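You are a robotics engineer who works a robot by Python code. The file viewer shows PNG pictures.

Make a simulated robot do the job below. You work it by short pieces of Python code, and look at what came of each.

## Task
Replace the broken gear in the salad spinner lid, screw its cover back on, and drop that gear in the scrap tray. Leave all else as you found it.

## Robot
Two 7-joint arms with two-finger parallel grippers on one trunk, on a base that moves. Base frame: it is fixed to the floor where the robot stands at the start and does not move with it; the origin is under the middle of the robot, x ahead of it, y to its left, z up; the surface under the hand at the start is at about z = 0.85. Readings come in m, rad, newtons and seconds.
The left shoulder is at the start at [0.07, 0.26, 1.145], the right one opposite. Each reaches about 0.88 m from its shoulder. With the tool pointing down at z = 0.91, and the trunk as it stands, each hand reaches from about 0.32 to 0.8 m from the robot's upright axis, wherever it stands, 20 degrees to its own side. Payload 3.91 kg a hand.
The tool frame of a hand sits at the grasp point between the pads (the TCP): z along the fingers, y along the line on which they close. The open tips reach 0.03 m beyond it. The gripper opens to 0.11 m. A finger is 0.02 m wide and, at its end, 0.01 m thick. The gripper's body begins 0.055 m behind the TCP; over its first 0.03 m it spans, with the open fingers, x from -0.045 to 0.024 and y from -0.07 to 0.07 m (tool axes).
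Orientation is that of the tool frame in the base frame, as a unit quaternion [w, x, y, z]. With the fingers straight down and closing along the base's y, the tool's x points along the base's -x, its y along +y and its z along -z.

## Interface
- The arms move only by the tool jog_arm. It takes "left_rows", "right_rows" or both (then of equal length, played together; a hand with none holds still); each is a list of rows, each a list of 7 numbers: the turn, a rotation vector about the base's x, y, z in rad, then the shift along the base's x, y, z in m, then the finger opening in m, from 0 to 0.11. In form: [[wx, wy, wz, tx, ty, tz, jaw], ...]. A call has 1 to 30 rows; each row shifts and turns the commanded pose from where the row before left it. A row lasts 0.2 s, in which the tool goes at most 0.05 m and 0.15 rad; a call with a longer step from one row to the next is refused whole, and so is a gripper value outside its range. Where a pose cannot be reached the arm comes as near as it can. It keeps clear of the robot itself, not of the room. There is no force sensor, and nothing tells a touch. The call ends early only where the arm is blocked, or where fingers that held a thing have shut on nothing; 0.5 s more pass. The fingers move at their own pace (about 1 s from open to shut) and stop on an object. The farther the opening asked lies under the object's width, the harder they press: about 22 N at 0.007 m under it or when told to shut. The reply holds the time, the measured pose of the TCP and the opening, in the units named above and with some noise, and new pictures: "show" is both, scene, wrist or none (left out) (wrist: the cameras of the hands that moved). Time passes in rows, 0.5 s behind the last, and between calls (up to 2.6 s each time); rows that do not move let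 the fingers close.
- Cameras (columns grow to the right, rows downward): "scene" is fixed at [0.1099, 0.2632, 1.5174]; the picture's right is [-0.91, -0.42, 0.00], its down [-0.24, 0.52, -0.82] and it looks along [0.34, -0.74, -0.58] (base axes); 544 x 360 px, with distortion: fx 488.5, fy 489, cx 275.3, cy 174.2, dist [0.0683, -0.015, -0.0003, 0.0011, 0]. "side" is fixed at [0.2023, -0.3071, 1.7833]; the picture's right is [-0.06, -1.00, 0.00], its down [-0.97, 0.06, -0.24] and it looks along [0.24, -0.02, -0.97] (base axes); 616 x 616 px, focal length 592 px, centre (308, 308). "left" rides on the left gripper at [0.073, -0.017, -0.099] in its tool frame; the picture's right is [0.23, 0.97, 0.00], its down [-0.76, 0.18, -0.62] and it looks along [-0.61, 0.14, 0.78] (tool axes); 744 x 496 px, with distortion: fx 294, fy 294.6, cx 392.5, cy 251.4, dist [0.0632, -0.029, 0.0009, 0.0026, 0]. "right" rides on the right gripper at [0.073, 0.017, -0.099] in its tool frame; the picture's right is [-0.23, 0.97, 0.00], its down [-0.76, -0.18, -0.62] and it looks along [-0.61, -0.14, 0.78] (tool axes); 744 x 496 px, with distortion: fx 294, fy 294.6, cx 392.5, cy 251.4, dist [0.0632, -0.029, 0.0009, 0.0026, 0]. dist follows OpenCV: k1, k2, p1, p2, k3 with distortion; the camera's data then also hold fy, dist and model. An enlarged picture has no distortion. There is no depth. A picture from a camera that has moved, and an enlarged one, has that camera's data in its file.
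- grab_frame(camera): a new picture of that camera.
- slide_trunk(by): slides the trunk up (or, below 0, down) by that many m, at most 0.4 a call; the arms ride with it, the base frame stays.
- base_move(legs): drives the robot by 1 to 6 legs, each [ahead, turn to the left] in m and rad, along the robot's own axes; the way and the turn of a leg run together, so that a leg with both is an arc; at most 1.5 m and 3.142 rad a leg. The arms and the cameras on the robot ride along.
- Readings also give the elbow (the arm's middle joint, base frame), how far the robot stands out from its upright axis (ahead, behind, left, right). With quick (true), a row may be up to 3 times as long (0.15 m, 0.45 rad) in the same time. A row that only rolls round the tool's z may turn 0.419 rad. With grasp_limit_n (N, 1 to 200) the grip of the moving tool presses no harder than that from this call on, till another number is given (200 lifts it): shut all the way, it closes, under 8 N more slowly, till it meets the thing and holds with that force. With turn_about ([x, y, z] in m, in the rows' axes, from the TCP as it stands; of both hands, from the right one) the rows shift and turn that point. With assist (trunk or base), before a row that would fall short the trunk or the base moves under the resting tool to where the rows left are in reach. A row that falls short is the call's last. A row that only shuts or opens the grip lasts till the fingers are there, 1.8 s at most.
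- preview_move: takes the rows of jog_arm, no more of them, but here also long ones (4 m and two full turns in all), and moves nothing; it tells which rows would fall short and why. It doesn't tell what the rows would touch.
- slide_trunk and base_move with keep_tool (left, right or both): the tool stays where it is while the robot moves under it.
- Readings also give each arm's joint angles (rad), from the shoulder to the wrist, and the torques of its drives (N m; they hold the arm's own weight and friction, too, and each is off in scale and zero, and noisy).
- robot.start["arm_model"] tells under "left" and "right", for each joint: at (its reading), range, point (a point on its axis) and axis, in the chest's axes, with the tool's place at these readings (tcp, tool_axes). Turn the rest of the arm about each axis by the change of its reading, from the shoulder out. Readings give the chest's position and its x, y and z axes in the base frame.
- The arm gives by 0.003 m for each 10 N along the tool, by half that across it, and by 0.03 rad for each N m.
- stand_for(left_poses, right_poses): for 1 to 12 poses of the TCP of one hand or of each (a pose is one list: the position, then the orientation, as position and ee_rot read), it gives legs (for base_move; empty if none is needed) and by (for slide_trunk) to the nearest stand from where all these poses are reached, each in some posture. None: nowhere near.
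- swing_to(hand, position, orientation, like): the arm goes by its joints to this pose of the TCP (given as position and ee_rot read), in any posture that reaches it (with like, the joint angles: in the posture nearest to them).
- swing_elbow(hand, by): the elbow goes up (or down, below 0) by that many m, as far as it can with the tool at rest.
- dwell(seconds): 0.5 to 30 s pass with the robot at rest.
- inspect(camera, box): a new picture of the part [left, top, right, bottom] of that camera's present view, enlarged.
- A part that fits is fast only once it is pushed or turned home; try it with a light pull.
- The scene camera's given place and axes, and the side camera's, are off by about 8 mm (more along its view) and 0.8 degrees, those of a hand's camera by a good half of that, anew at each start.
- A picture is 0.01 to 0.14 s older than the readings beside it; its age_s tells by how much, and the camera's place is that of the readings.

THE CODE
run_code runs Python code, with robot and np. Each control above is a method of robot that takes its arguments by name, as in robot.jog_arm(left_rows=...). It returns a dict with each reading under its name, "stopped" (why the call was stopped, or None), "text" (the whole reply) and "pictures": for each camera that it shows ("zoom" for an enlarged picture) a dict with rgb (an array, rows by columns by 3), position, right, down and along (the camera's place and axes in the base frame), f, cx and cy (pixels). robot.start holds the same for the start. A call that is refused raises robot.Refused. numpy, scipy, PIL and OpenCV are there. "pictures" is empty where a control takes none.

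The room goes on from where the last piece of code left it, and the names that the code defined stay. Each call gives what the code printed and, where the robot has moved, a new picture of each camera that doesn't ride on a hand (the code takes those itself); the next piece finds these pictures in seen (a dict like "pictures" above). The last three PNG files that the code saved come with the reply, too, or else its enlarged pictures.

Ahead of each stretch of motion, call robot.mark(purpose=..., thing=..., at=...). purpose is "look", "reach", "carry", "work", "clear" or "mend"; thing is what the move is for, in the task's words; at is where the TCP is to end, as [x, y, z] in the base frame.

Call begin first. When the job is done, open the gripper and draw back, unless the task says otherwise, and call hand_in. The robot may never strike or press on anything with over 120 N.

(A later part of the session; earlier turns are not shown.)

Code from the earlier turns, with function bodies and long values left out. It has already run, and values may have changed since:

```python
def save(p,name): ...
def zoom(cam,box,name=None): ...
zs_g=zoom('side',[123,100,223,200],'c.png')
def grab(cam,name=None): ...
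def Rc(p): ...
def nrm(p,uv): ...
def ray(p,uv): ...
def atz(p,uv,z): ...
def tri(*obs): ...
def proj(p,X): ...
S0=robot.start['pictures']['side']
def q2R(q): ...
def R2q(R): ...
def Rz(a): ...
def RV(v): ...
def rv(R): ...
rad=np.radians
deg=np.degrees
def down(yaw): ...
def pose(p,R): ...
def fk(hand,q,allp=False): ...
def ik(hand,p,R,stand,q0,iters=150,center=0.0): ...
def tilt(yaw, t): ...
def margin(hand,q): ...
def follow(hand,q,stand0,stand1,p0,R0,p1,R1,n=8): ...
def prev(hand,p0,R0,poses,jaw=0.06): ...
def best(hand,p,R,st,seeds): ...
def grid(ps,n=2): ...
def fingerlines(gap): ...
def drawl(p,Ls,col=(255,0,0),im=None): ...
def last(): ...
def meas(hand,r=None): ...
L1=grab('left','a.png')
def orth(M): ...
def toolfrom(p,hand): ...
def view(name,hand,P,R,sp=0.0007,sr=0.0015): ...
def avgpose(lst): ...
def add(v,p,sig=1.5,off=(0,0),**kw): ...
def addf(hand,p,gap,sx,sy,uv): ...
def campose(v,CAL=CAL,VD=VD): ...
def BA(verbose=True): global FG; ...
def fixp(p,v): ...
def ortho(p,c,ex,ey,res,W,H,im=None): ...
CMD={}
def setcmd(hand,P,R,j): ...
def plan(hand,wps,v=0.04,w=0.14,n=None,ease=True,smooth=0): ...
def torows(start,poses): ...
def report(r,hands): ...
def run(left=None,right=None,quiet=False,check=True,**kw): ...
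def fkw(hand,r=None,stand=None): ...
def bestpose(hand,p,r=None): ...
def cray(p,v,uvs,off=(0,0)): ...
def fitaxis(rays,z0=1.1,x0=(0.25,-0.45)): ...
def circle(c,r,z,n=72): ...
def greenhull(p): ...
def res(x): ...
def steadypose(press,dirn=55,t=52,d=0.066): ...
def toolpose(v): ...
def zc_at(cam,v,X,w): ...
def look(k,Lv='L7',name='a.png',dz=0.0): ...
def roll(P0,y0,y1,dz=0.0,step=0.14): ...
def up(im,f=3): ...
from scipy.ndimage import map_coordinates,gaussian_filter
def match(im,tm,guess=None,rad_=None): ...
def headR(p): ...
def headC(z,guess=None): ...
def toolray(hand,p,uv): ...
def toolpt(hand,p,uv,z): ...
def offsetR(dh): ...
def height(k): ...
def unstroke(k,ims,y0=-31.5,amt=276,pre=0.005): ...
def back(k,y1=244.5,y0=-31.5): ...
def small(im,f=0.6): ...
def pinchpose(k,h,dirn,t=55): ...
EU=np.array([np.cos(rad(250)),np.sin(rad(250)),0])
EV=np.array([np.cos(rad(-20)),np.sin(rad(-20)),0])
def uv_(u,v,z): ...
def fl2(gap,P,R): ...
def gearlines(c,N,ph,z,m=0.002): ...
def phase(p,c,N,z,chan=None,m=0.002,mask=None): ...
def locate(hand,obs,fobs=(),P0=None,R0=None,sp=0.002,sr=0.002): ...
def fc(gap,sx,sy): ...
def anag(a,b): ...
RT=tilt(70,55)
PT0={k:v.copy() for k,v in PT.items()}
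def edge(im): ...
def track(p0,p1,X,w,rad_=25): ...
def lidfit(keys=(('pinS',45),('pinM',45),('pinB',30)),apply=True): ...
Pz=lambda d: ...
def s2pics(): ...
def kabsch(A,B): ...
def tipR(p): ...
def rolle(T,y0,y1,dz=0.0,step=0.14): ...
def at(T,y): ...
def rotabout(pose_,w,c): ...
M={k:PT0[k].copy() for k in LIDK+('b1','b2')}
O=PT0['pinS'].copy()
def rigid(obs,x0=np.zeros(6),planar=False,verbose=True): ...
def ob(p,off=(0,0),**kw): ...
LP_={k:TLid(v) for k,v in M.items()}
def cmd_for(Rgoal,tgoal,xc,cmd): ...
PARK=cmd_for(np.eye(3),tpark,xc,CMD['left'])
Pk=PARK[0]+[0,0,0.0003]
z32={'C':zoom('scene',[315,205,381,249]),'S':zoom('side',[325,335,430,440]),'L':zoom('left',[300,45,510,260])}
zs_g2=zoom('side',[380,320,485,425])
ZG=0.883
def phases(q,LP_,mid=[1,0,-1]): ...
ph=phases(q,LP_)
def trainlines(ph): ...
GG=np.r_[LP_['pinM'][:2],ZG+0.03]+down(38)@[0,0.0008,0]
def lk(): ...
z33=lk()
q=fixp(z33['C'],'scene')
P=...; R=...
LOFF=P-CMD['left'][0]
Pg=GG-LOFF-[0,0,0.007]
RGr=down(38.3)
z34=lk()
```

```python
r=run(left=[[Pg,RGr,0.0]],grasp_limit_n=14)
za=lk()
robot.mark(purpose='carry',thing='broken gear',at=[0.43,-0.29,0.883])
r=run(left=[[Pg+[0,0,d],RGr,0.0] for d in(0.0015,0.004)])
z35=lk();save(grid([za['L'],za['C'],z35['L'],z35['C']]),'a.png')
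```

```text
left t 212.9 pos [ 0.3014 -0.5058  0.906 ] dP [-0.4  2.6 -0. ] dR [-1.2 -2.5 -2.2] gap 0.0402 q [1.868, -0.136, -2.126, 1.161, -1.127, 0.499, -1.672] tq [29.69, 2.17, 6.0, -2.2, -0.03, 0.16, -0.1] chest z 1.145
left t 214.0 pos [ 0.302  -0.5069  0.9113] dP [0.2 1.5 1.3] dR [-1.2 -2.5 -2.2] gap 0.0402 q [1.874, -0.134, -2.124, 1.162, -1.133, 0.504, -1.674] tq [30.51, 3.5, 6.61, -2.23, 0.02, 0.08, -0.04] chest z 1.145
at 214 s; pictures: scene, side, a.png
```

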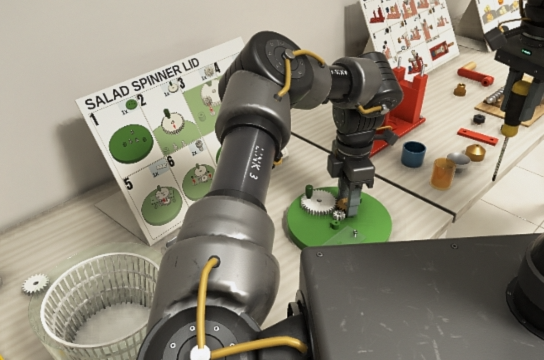

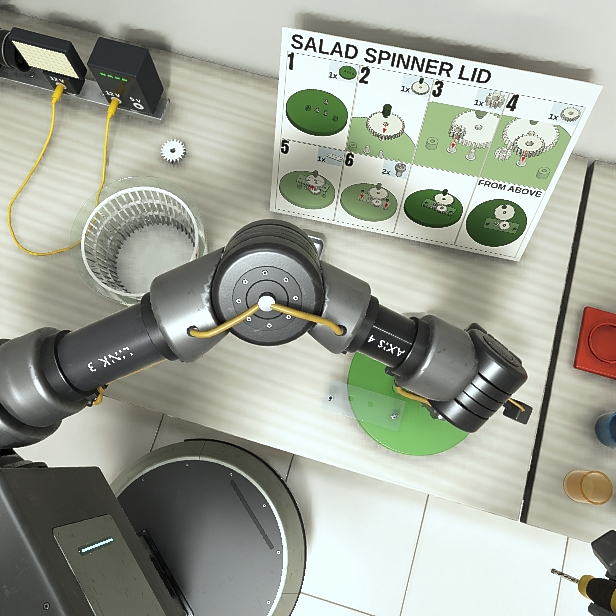

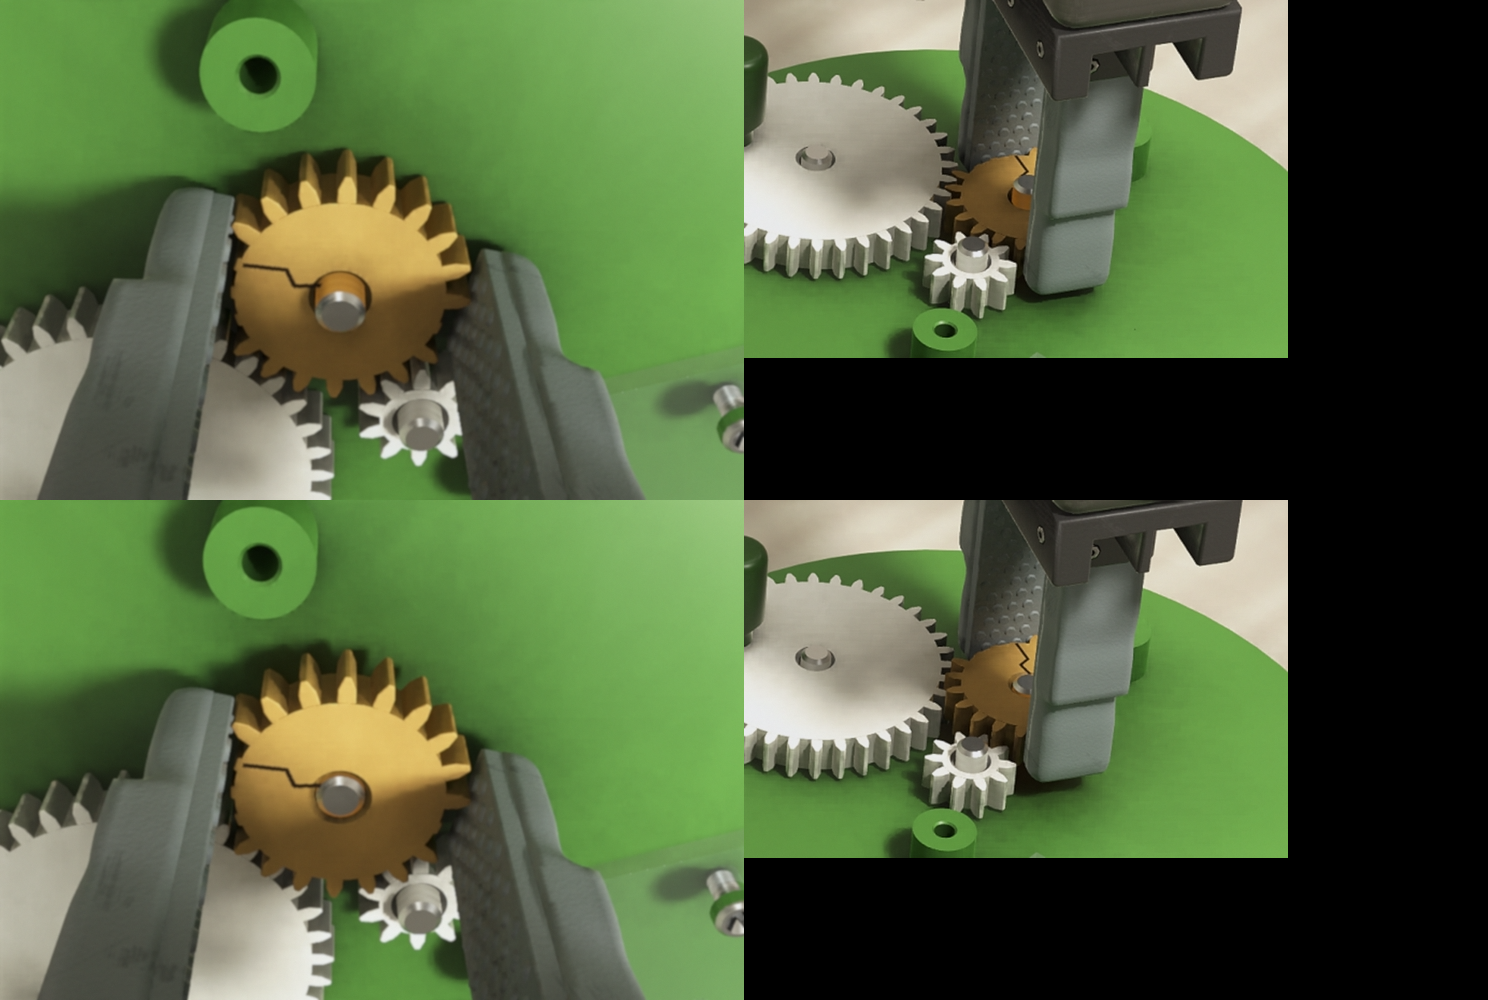

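```python
r=run(left=[[Pg+[0,0,d],RGr,0.0] for d in(0.007,0.011,0.016,0.024)])
z36=lk()
BG=np.array([0.42,-0.26,Pg[2]-0.0225])
assert r['left_finger_gap']>0.038
r=run(left=plan('left',[(Pg+[0.01,0.03,0.05],None,None),(BG+[0,0,0.045],None,None),(BG+[0,0,0.006],None,None)],v=0.035,smooth=1)+[[BG+[0,0,0.002],RGr,0.],[BG,RGr,0.]])
BG_CMD=list(CMD['left']);zbg=zoom('left',[300,130,510,290])
zs_g3=zoom('side',[380,320,485,425])
save(grid([z36['L'],z36['C'],zbg,zs_g3]),'a.png')
```

```text
left t 215.1 pos [ 0.3007 -0.5071  0.9294] dP [-1.1  1.3 -0.6] dR [-1.2 -2.5 -2.2] gap 0.0402 q [1.909, -0.133, -2.114, 1.164, -1.15, 0.532, -1.681] tq [30.0, 3.77, 6.36, -1.93, -0.02, 0.05, 0.09] chest z 1.145
left t 218.1 pos [ 0.4202 -0.259   0.8842] dP [0.2 1.  0.7] dR [ 0.7 -1.9 -2.2] gap 0.0402 q [1.943, 0.571, -2.117, 2.189, -1.122, 0.065, -1.45] tq [24.49, -0.2, 7.99, -0.03, -0.11, -0.01, -0.03] chest z 1.1451
at 218 s; pictures: scene, side, a.png
```

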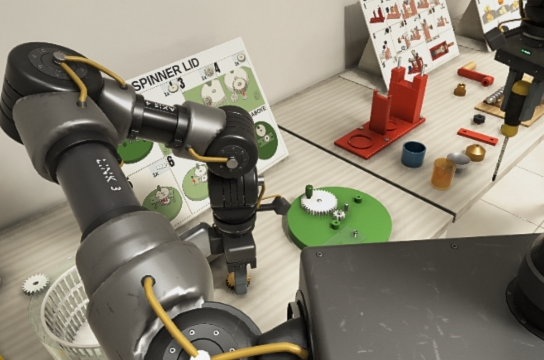

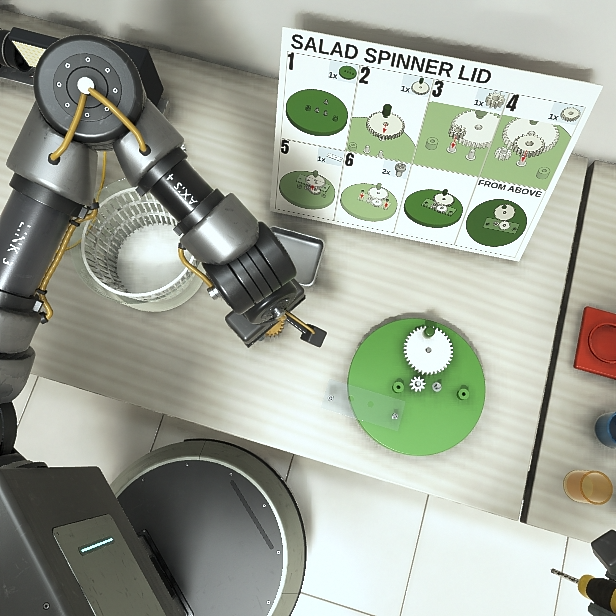

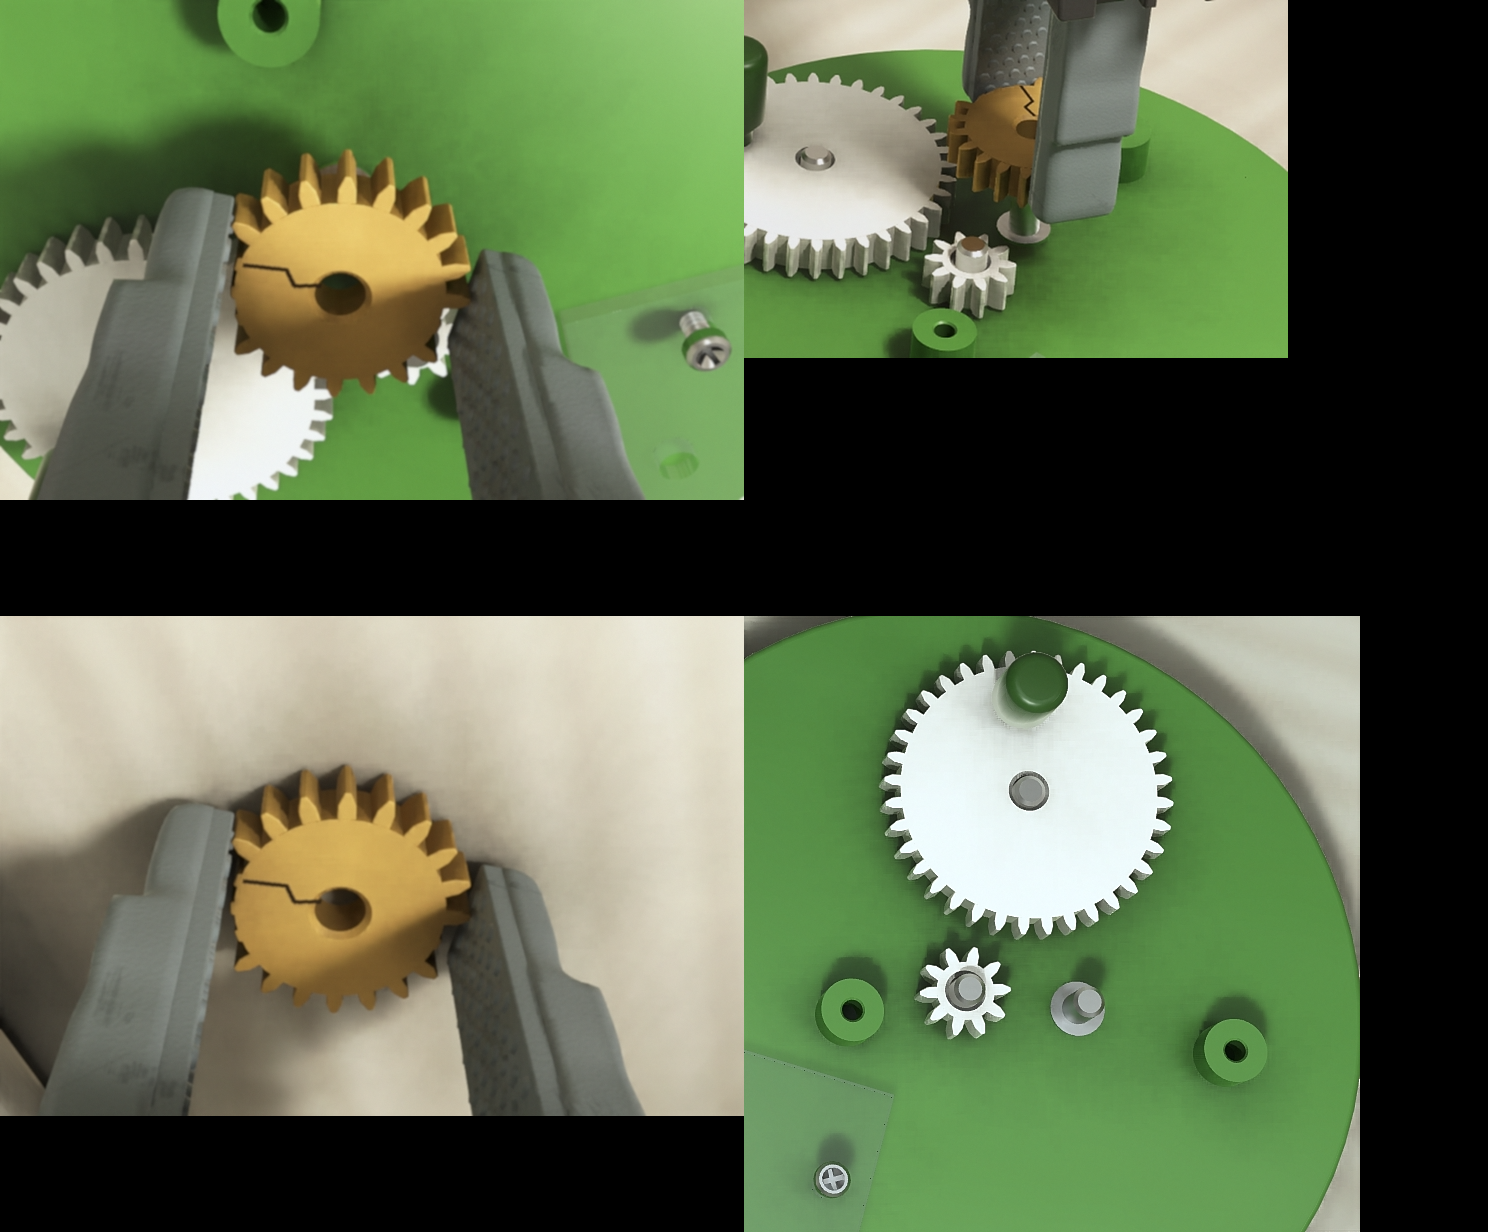

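```python
pS=fixp(zs_g3,'side');pC=fixp(z36['C'],'scene')
xl,TLid=rigid(ob(pS,(744,616),pinS=(970,988),pinM=(1089.5,1001),pinB=(1030,789),b1=(853,1010),b2=(1236,1050)),planar=True)
LP_={k:TLid(v) for k,v in M.items()}
def gearfit(p,c,N,z,ph0,chan=(0,0,1),mask=None):
    """fit centre and phase on the bright top face"""
    im=gaussian_filter(p['rgb'].astype(float)@np.array(chan),0.8);m=0.002
    def sc(x):
        a=rad(x[2])+2*np.pi*np.arange(N)/N
        if mask is not None: a=a[mask(deg(rad(ph0)+2*np.pi*np.arange(N)/N)%360)]
        v=0
        for rr,w,s in((N/2+0.6,0,1),(N/2+0.8,0,1),(N/2,0.0008,1),(N/2,-0.0008,1),(N/2+0.5,0.0005,1),(N/2+0.5,-0.0005,1),(N/2+1.2,0,-1),(N/2,0.0016,-1),(N/2,-0.0016,-1),(N/2+0.5,0.0013,-1),(N/2+0.5,-0.0013,-1),(N/2-1.05,None,-1),(N/2-1.45,None,1)):
            aa=a+(np.pi/N if w is None else w/(rr*m));u=proj(p,np.c_[c[0]+x[0]*1e-3+rr*m*np.cos(aa),c[1]+x[1]*1e-3+rr*m*np.sin(aa),np.full(len(a),z)])
            v+=s*map_coordinates(im,[u[:,1],u[:,0]],order=1,mode='nearest').mean()
        return -v
    from scipy.optimize import minimize
    s=minimize(sc,[0,0,ph0],method='Nelder-Mead',options=dict(initial_simplex=np.array([[0,0,ph0],[.4,0,ph0],[0,.4,ph0],[0,0,ph0+20/N]])))
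    return np.array([c[0]+s.x[0]*1e-3,c[1]+s.x[1]*1e-3,z]),s.x[2]
def need(pS,LP_):
    ph=phases(pS,LP_);out=[]
    for k,N,p0 in(('pinS',10,ph[1]),('pinB',36,ph[2])):
        c,p=gearfit(pS,LP_[k],N,ZG,p0);d=c-LP_['pinM'];al=deg(np.arctan2(d[1],d[0]))
        fA=(p-al-180)/(360/N);req=(al+18*(0.5-fA))%18;print(k,'off',np.round((c-LP_[k])[:2]*1e3,2),'ph',round(p,2),'needs',round(req,2));out.append(req)
    return out
req=need(pS,LP_)
zs_sp=zoom('side',[70,25,220,175]);zl=zoom('scene',[0,240,90,320])
print('box top',tri((fixp(S0,'side'),(127,87)),(fixp(L1,'L1'),(632,358))),tri((fixp(S0,'side'),(149,49)),(fixp(L1,'L1'),(627,364))))
save(grid([zs_sp,up(L1['rgb'][250:400,560:744],4)]),'a.png')
```

```text
t [-3.6   4.31 -0.  ] rot deg [ 0.    0.   10.31] res [-0.1  0.3 -0.6  0.1 -0.4  1.7  0.3 -1.4  0.8 -0.5]
pinS off [0.02 0.41] ph 16.94 needs 13.02
pinB off [ 0.39 -0.1 ] ph 1.41 needs 11.89
box top (array([ 0.7627, -0.0896,  1.0123]), array([0.0187, 0.0187])) (array([ 0.8411, -0.093 ,  0.9841]), array([0.0039, 0.0039]))
at 218 s; pictures: a.png
```

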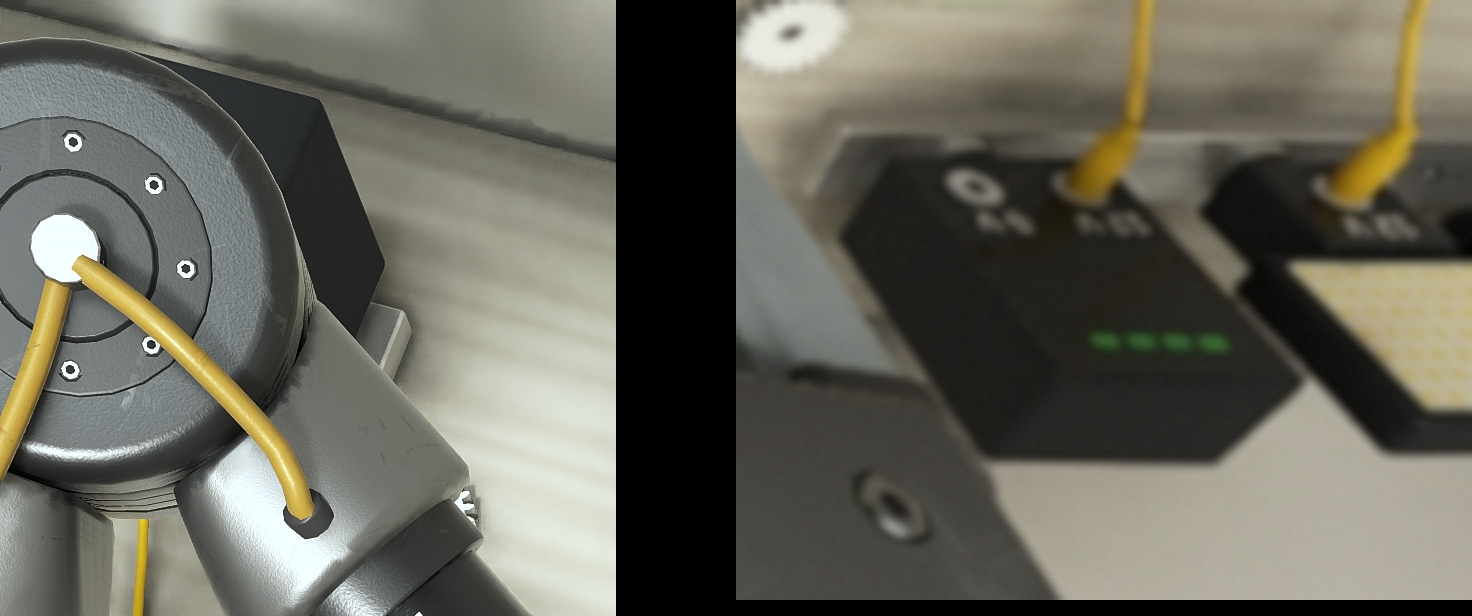

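```python
a_=fixp(S0,'side');b_=fixp(L1,'L1')
print(tri((a_,(124,77.5)),(b_,(652,335))),tri((a_,(103,72.5)),(b_,(679.5,335.7))))
c_,_=tri((a_,(124,77.5)),(b_,(652,335)))
for z in(c_[2]+0.01,c_[2]+0.015): print(atz(b_,(640,343),z),atz(b_,(622,365),z))
print('base corner',atz(fixp(zs_g,'side'),(245,148),0.85),'box foot',atz(fixp(zs_g,'side'),(190,88),0.865))
save(up(S0['rgb'][25:175,70:220],4),'a.png')
G=PT0['gear'];GS=np.r_[G[:2],G[2]+0.03-0.0065]
for ps_ in(34.9,):
    print(prev('left',CMD['left'][0],CMD['left'][1],[(BG+[0,0,0.05],RGr),([0.47,-0.22,1.03],down(ps_)),([0.70,-0.13,1.03],down(ps_)),(GS+[-0.005,-0.005,0.06],down(ps_)),(GS,down(ps_))])['text'])
```

```text
(array([ 0.8083, -0.0519,  0.9646]), array([0.0004, 0.0004])) (array([ 0.8175, -0.0191,  0.967 ]), array([0.0007, 0.0007]))
[ 0.8057 -0.0723  0.9746] [ 0.8593 -0.0887  0.9746]
[ 0.7965 -0.0763  0.9796] [ 0.8491 -0.0925  0.9796]
base corner [ 0.795  -0.0857  0.85  ] box foot [ 0.8055 -0.0738  0.865 ]
every row is in reach
at 218 s; pictures: scene, side, a.png
```

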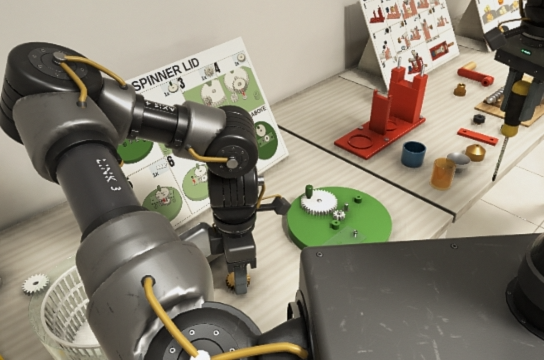

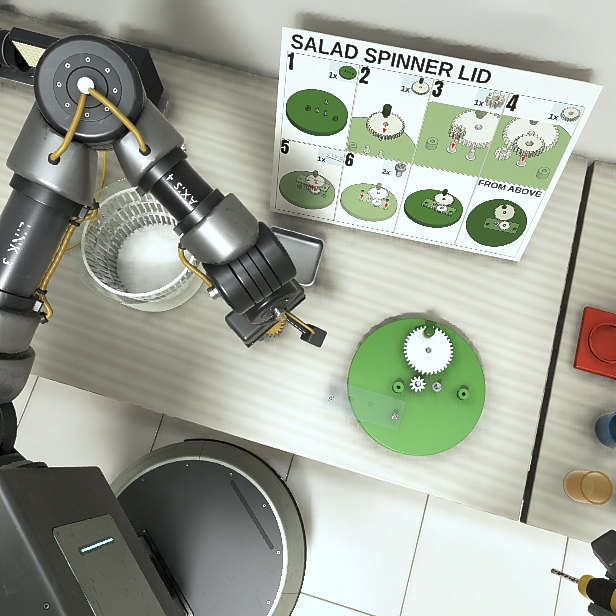

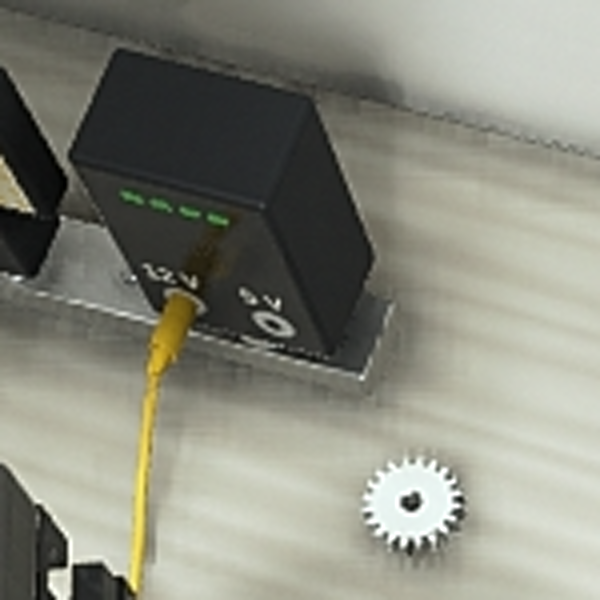

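```python
robot.mark(purpose='clear',thing='broken gear',at=[float(x) for x in BG+[0,0,0.04]])
run(left=[[BG,RGr,0.058]],quiet=True)
robot.mark(purpose='reach',thing='spare gear',at=[float(x) for x in GS])
RS=down(35.1)
r=run(left=plan('left',[(BG+[0,0,0.05],None,None),([0.47,-0.225,1.02],RS,None),([0.70,-0.13,1.02],None,None),(GS+[-0.002,-0.002,0.065],None,None),(GS+[0,-0.001,0.022],None,None)],v=0.04,smooth=1))
z37={'L':zoom('left',[300,130,510,290])};save(z37['L'],'a.png')
```

```text
left t 222.3 pos [ 0.738  -0.1056  0.9069] dP [2.  1.3 0.7] dR [-0.6  1.9 -5.2] gap 0.0581 q [2.211, 1.127, -2.482, 1.546, -1.257, 0.269, -2.717] tq [17.9, -8.99, 8.48, -1.1, 0.14, 0.04, 0.04] chest z 1.1434
at 222 s; pictures: scene, side, a.png
```

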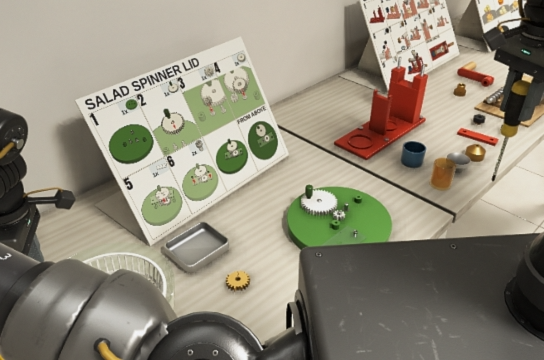

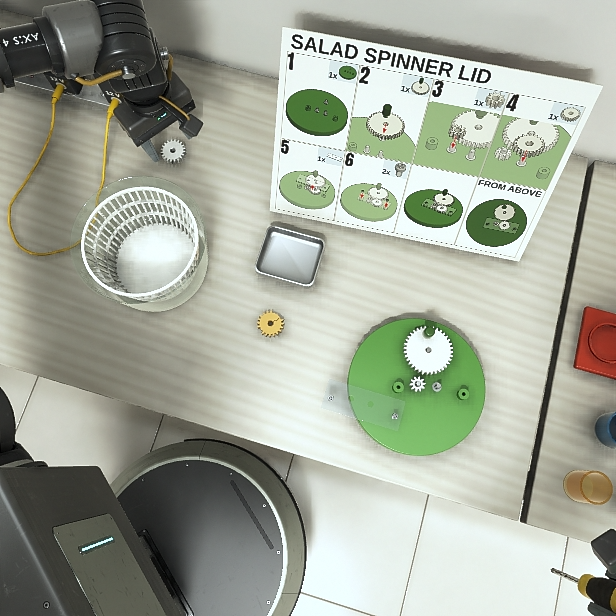

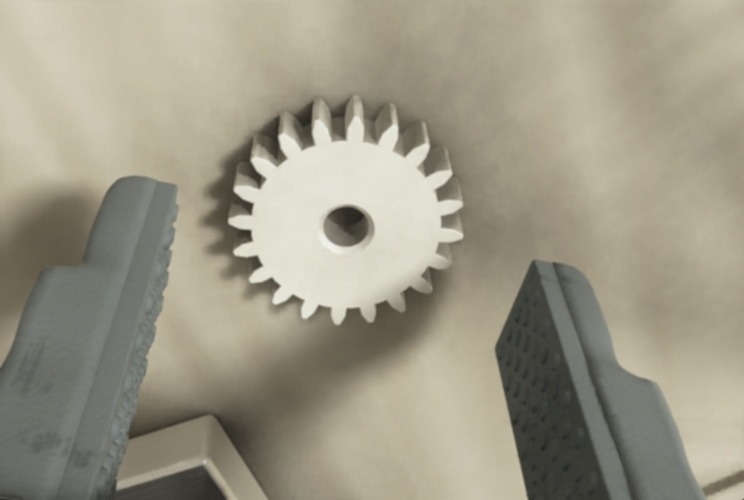

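```python
view('tmp','left',CMD['left'][0],meas('left')[1]);q=fixp(z37['L'],'tmp')
c0=atz(q,(347,230),G[2]);c,ph=gearfit(q,c0,20,G[2],7.9,chan=(1,1,1));print(c0,c,ph,c-G)
im1=drawl(q,np.r_[gearlines(c,20,ph,G[2])])
Ps=np.r_[c[:2],GS[2]];RS2=down(35.1+ph-7.9)
assert np.linalg.norm(c-G)<0.004 and abs(ph-7.9)<2
r=run(left=[[Ps+[0,0,d],RS2,0.052] for d in(0.016,0.008,0.003,0)]+[[Ps,RS2,0.0]],grasp_limit_n=200)
za=zoom('left',[300,130,510,290])
robot.mark(purpose='carry',thing='spare gear',at=[float(x) for x in np.r_[LP_['pinM'][:2],0.9065]])
r=run(left=plan('left',[(Ps+[-0.002,-0.002,0.04],None,None)],v=0.02))
zb_=zoom('left',[300,130,510,290])
save(grid([im1,za,zb_,anag(za,zb_)]),'a.png')
```

```text
[ 0.7364 -0.106   0.8607] [ 0.7363 -0.1064  0.8607] 7.692015057073855 [ 0.0004 -0.0005  0.    ]
left t 224.4 pos [ 0.7366 -0.1067  0.8838] dP [ 0.3 -0.3 -0.4] dR [-0.6  1.9 -1.5] gap 0.042 q [2.098, 1.155, -2.377, 1.532, -1.262, 0.218, -2.73] tq [18.59, -8.42, 8.53, -0.82, 0.16, 0.19, 0.0] chest z 1.1439
left t 225.6 pos [ 0.7349 -0.1072  0.9245] dP [0.6 1.2 0.3] dR [-0.6  1.9 -1.5] gap 0.042 q [2.187, 1.15, -2.354, 1.538, -1.37, 0.248, -2.74] tq [18.54, -9.68, 8.44, -0.77, -0.06, 0.26, 0.02] chest z 1.1439
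at 226 s; pictures: scene, side, a.png
```

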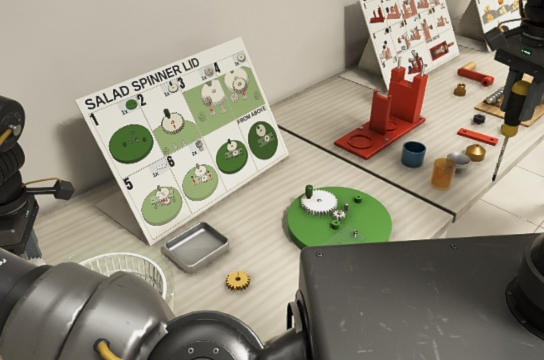

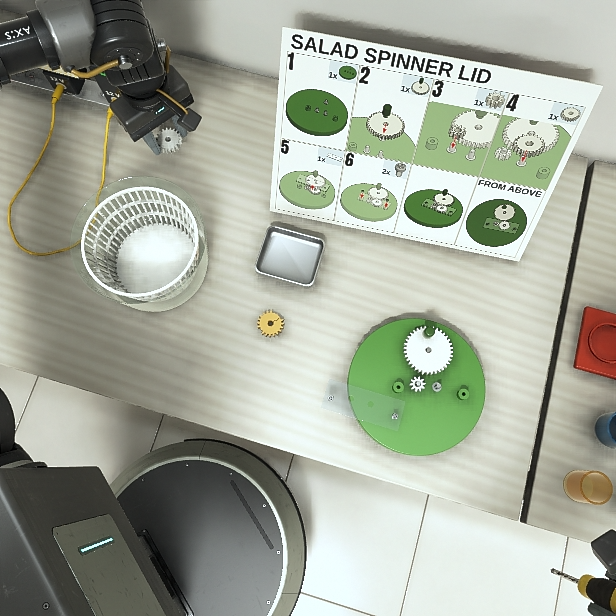

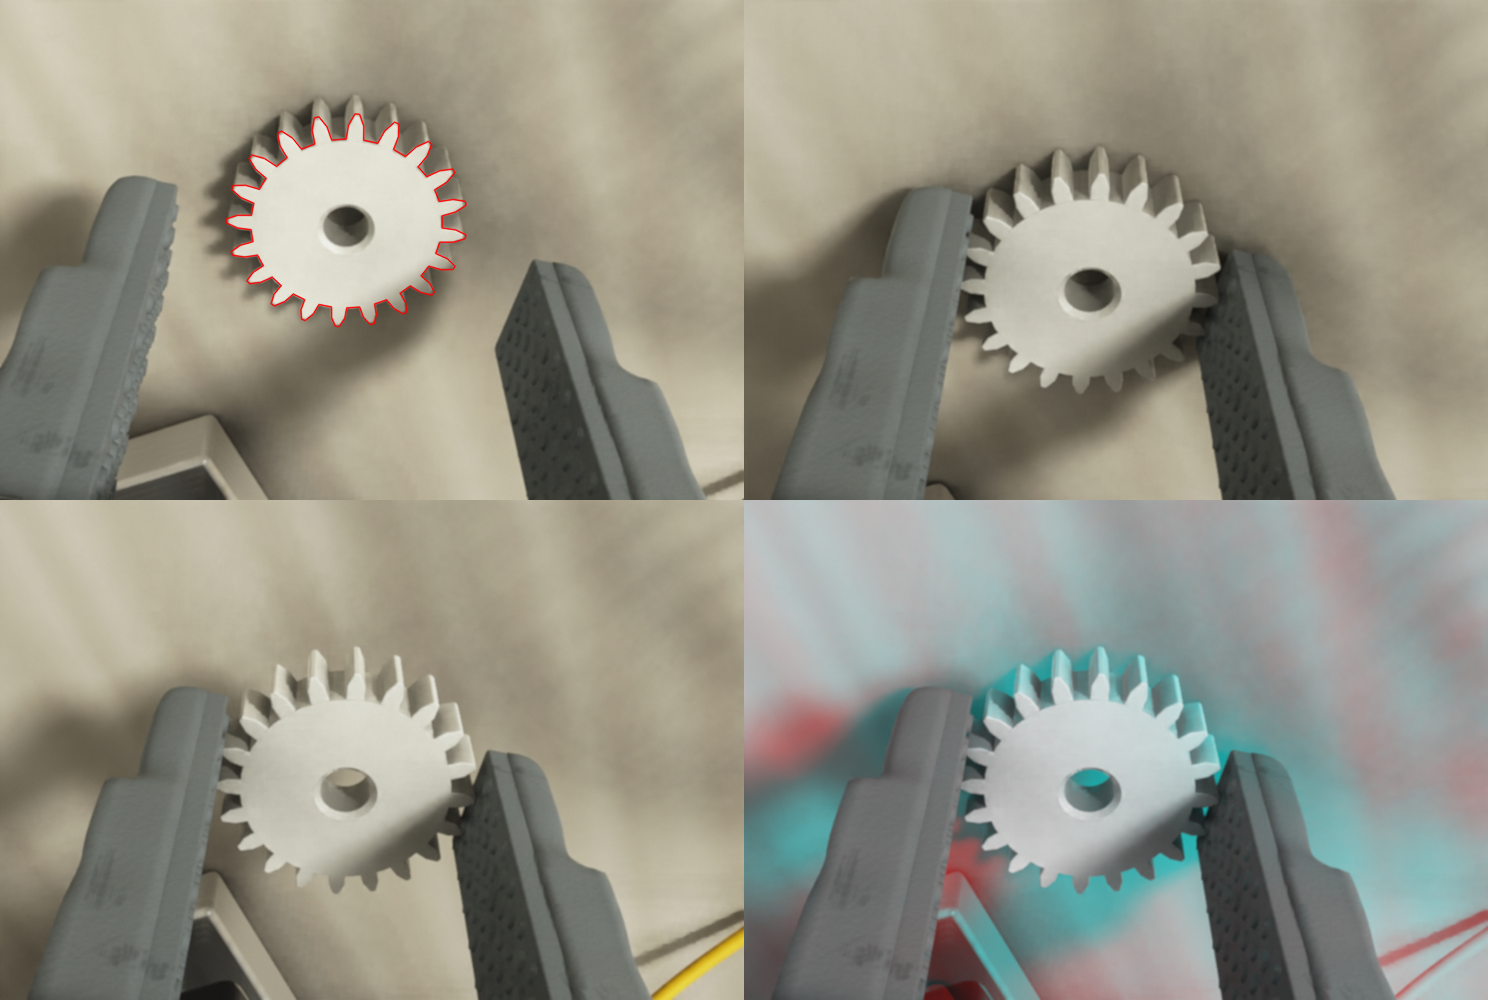

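```python
GN=np.r_[LP_['pinM'][:2],0.9065];RN=down(39.3);LOFF=np.array([0.0002,0.0013,0])
r=run(left=plan('left',[([0.715,-0.122,1.02],None,None),([0.50,-0.26,1.02],RN,None),(GN-LOFF+[0.005,0.01,0.06],None,None),(GN-LOFF+[0,0,0.018],None,None)],v=0.04,smooth=1))
def lk(): return {'L':zoom('left',[290,110,530,290]),'C':zoom('scene',[315,183,370,219])}
z38=lk();save(grid([z38['L'],up(z38['C']['rgb'],1.36)]),'a.png')
```

```text
left t 229.9 pos [ 0.3035 -0.5075  0.9251] dP [1.  1.4 0.6] dR [-2.6  1.2 -0.7] gap 0.042 q [1.899, -0.129, -2.117, 1.161, -1.143, 0.527, -1.665] tq [30.25, 2.76, 6.31, -2.23, 0.08, 0.0, 0.01] chest z 1.1451
at 230 s; pictures: scene, side, a.png
```

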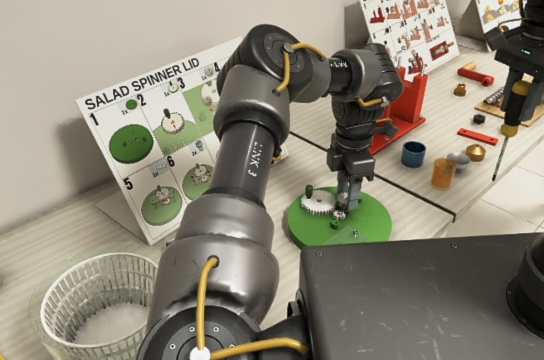

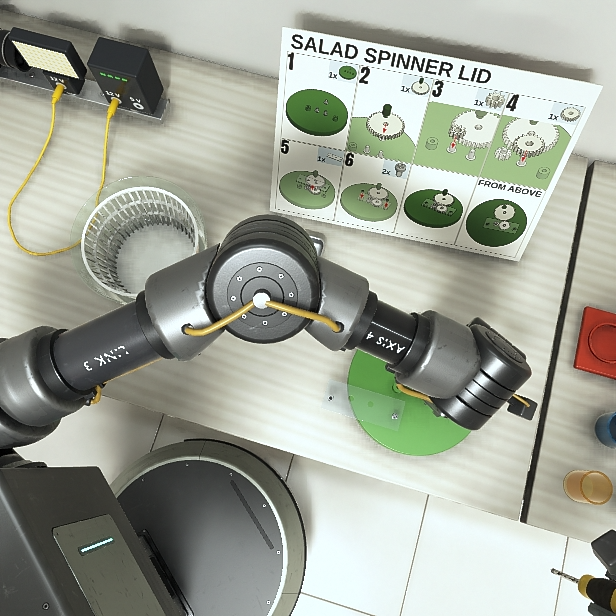

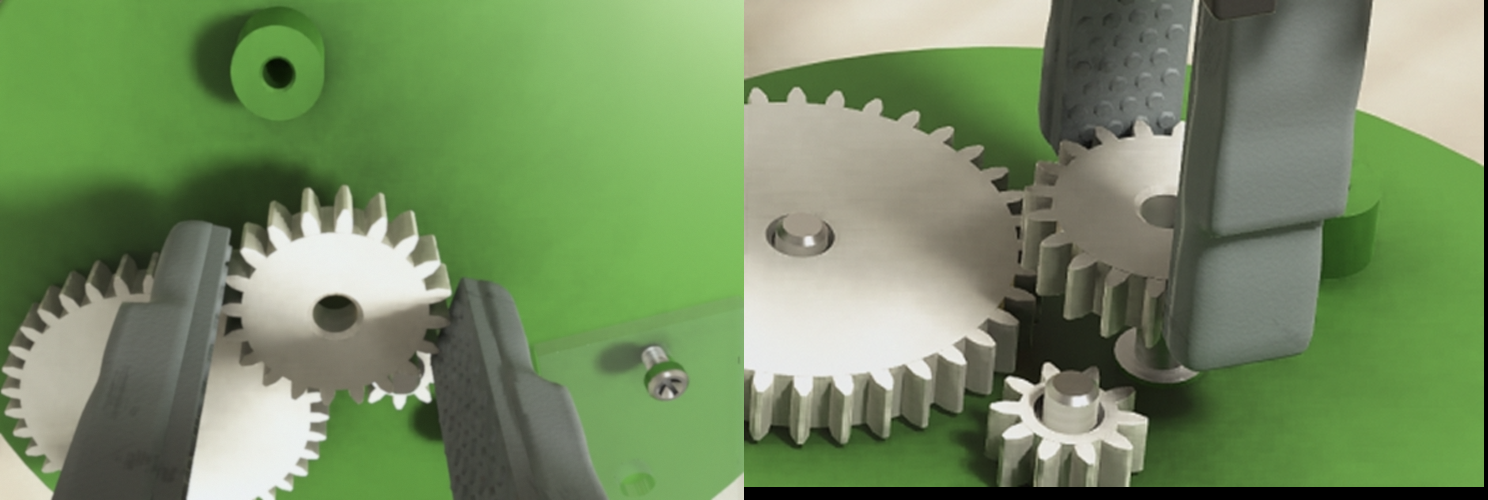

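```python
ps2=atz(fixp(zs_g3,'side'),(833-744,1178-616),0.872+0.0117);print(ps2)
P,R=locate('left',[(z38['L'],(278,73),LP_['b2']),(z38['L'],(669,386),ps2)])
view('tmp','left',P,R);q=fixp(z38['L'],'tmp');zt=P[2]-0.0235
c,ph=gearfit(q,atz(q,(338,315),zt),20,zt,12.3,chan=(0,0,1),mask=lambda a:(a>140)&(a<290));print('hole',atz(q,(338,315),zt)-LP_['pinM'],'fit',c-LP_['pinM'],ph)
c=atz(q,(338,315),zt)
Ls=np.r_[gearlines(c,20,12.3,zt),circle(c,0.0049,zt,24),gearlines(LP_['pinB']+[0.0004,0,0],36,1.41,ZG),gearlines(LP_['pinS']+[0,0.0004,0],10,16.9,ZG),circle(LP_['pinM'],0.007,0.873,24)]
qc=fixp(z38['C'],'scene')
save(grid([drawl(q,Ls),up(drawl(qc,Ls),1.36)]),'a.png')
```

```text
[ 0.2627 -0.4387  0.8837]
locate d [ 1.29  1.47 -0.42 -0.36 -0.14  1.15] res [-0.5  1.1  0.7 -1.3]
hole [0.0009 0.0003 0.0127] fit [0.0015 0.0003 0.0127] 12.41998461114313
at 230 s; pictures: a.png
```

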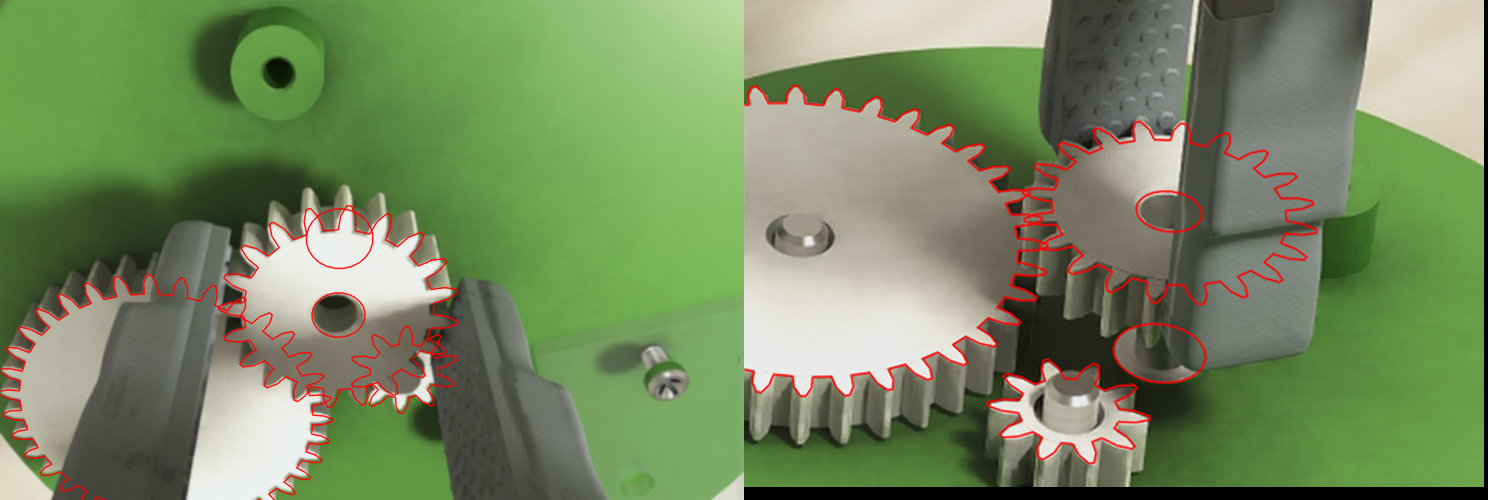

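```python
Pn=CMD['left'][0]+[-0.0008,-0.0003,0];Pn[2]=0.9065+0.0004
r=run(left=[[Pn+[0,0,d],RN,0.] for d in(0.0165,0.0145,0.0125,0.011,0.0095,0.008)])
z39=lk();save(grid([z39['L'],up(z39['C']['rgb'],1.36)]),'a.png')
```

```text
left t 231.3 pos [ 0.3017 -0.5081  0.9155] dP [-0.   1.1  0.6] dR [-0.7  1.9 -0.7] gap 0.042 q [1.88, -0.134, -2.122, 1.157, -1.134, 0.515, -1.662] tq [30.23, 2.77, 5.98, -2.11, 0.22, 0.03, 0.04] chest z 1.145
at 231 s; pictures: scene, side, a.png
```

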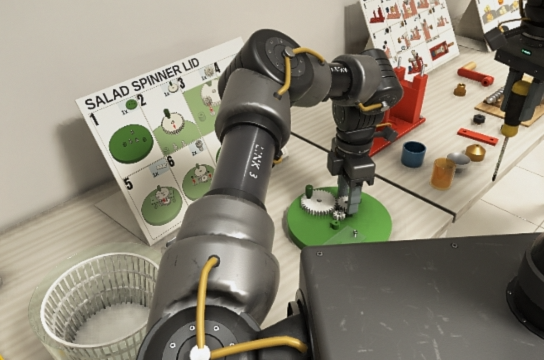

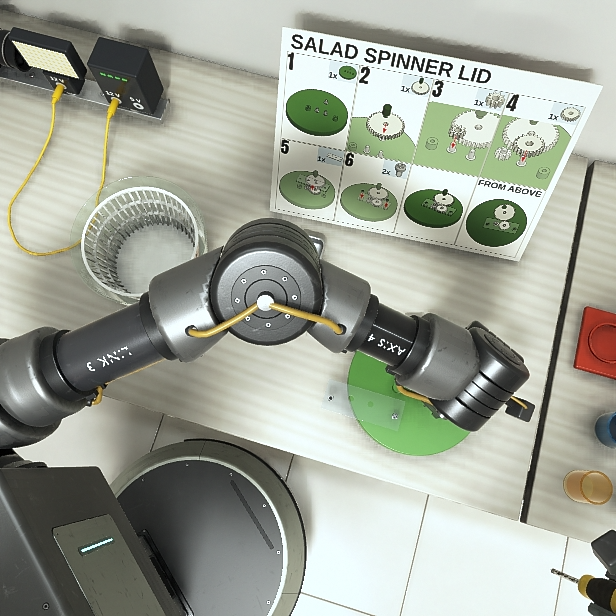

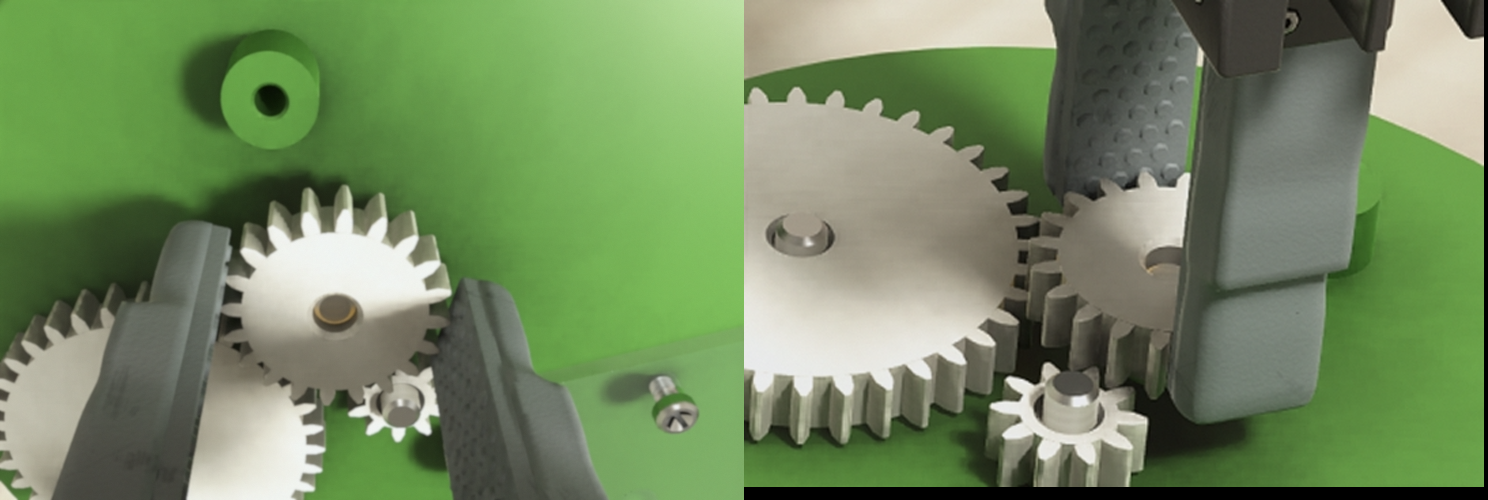

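```python
RN2=down(38.5)
r=run(left=[[Pn+[0,0,d],RN2,0.] for d in(0.006,0.003,0.001,-0.0005,-0.0012)])
z40=lk();save(grid([z40['L'],up(z40['C']['rgb'],1.36)]),'a.png')
Ls=gearlines(LP_['pinM'],20,11.5,ZG);save(drawl(fixp(z40['C'],'scene'),Ls),'b.png')
```

```text
left t 232.6 pos [ 0.3023 -0.5076  0.9065] dP [0.6 1.6 0.8] dR [ 0.   0.  -1.2] gap 0.042 q [1.868, -0.134, -2.128, 1.161, -1.124, 0.501, -1.669] tq [29.2, 3.3, 5.93, -1.22, 0.23, 0.14, -0.06] chest z 1.1451
at 233 s; pictures: scene, side, a.png, b.png
```

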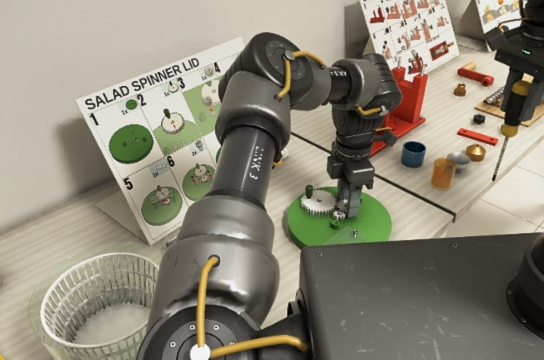

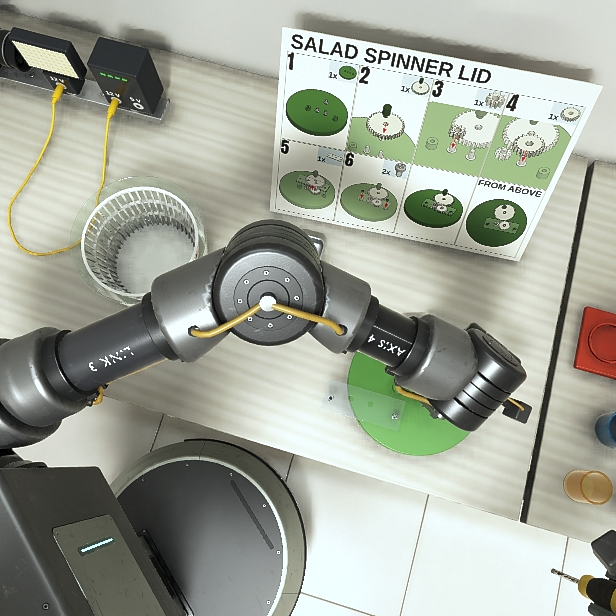

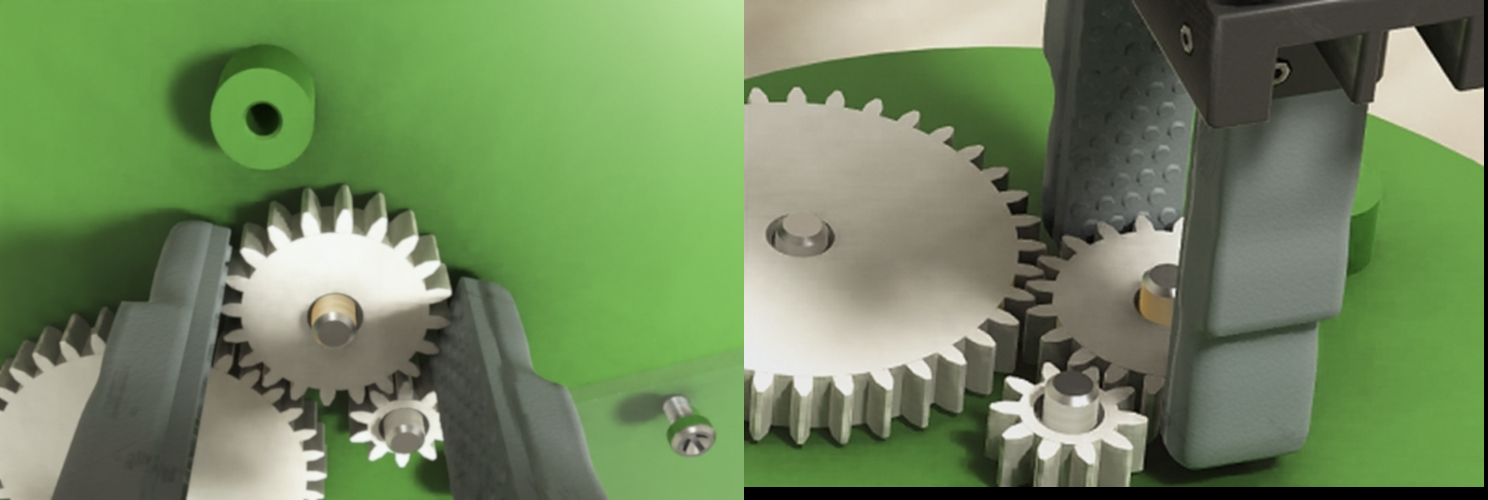

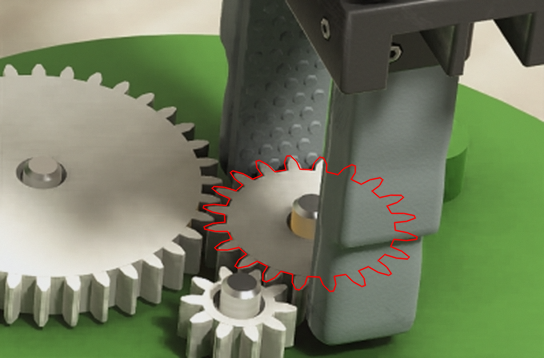

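```python
robot.mark(purpose='clear',thing='spare gear',at=[float(x) for x in Pn+[0,0,0.03]])
run(left=[[Pn-[0,0,0.0005],RN2,0.05]],quiet=True)
run(left=[[Pn-[0,0,0.0005],RN2,0.05],[Pn+[0,0,0.004],RN2,0.05],[Pn+[0,0,0.014],RN2,0.05]],quiet=True)
pS=fixp(z32['S'],'side')
def covplanar(obs):
    A=np.array([M[k] for p,k,uv in obs]);B=np.array([atz(p,uv,M[k][2]-0.013+(0.004 if k=='s2' else 0)) for p,k,uv in obs])
    a=(A[:,:2]-A[:,:2].mean(0))@[1,1j];b=(B[:,:2]-B[:,:2].mean(0))@[1,1j];th=np.angle((b*a.conj()).sum())
    t=B.mean(0)-(Rz(th)@(A.mean(0)-O)+O);t[2]=-0.013;print(t,deg(th),np.round(np.abs(b-a*np.exp(1j*th))*1e3,2));return np.r_[t,0,0,th]
xp=covplanar(ob(pS,(0,616),s1=(33,989),s2=(413,1091),c3=(428,1180),c4=(471,1005),c1=(24,878)))
GT0=np.r_[O[:2],0.8755]+EU*(-0.0285)+EV*(-0.004)-RT@np.array([-0.0097,0,0.0297])
def graspfor(x): return O+x[:3]+RV(x[3:])@(GT0-O),RV(x[3:])@RT
GP,GR=graspfor(xp);LOFF_T=np.array([0.0006,0.0007,0.0])
robot.mark(purpose='reach',thing='cover',at=[float(x) for x in GP])
r=run(left=plan('left',[(Pn+[0,0.005,0.035],None,0.058),(GP+[0.003,-0.04,0.065],tilt(62,42),None),(GP-LOFF_T+[0,0,0.035],GR,None),(GP-LOFF_T+[0,0,0.018],GR,None)],v=0.03,smooth=1))
print(r['left_elbow'])
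z41={'S':zoom('side',[315,335,420,440]),'L':zoom('left',[300,45,510,260]),'S2':zoom('side',[380,320,485,425]),'C':zoom('scene',[315,183,370,219])}
save(grid([z41['L'],z41['C'],z41['S'],z41['S2']]),'a.png')
```

```text
[-0.019   0.1063 -0.013 ] 0.5559281213629301 [0.79 1.01 0.45 0.3  0.56]
left t 236.8 pos [ 0.3047 -0.3285  0.9049] dP [ 0.8  2.  -0.6] dR [-1.2 -2.8  1.2] gap 0.0582 q [1.382, 0.817, -1.756, 2.456, -0.438, -0.815, -1.412] tq [19.64, 1.78, 8.84, 3.07, 2.35, -0.03, -0.04] chest z 1.1446
[0.6186, -0.0382, 1.0847]
at 237 s; pictures: scene, side, a.png
```

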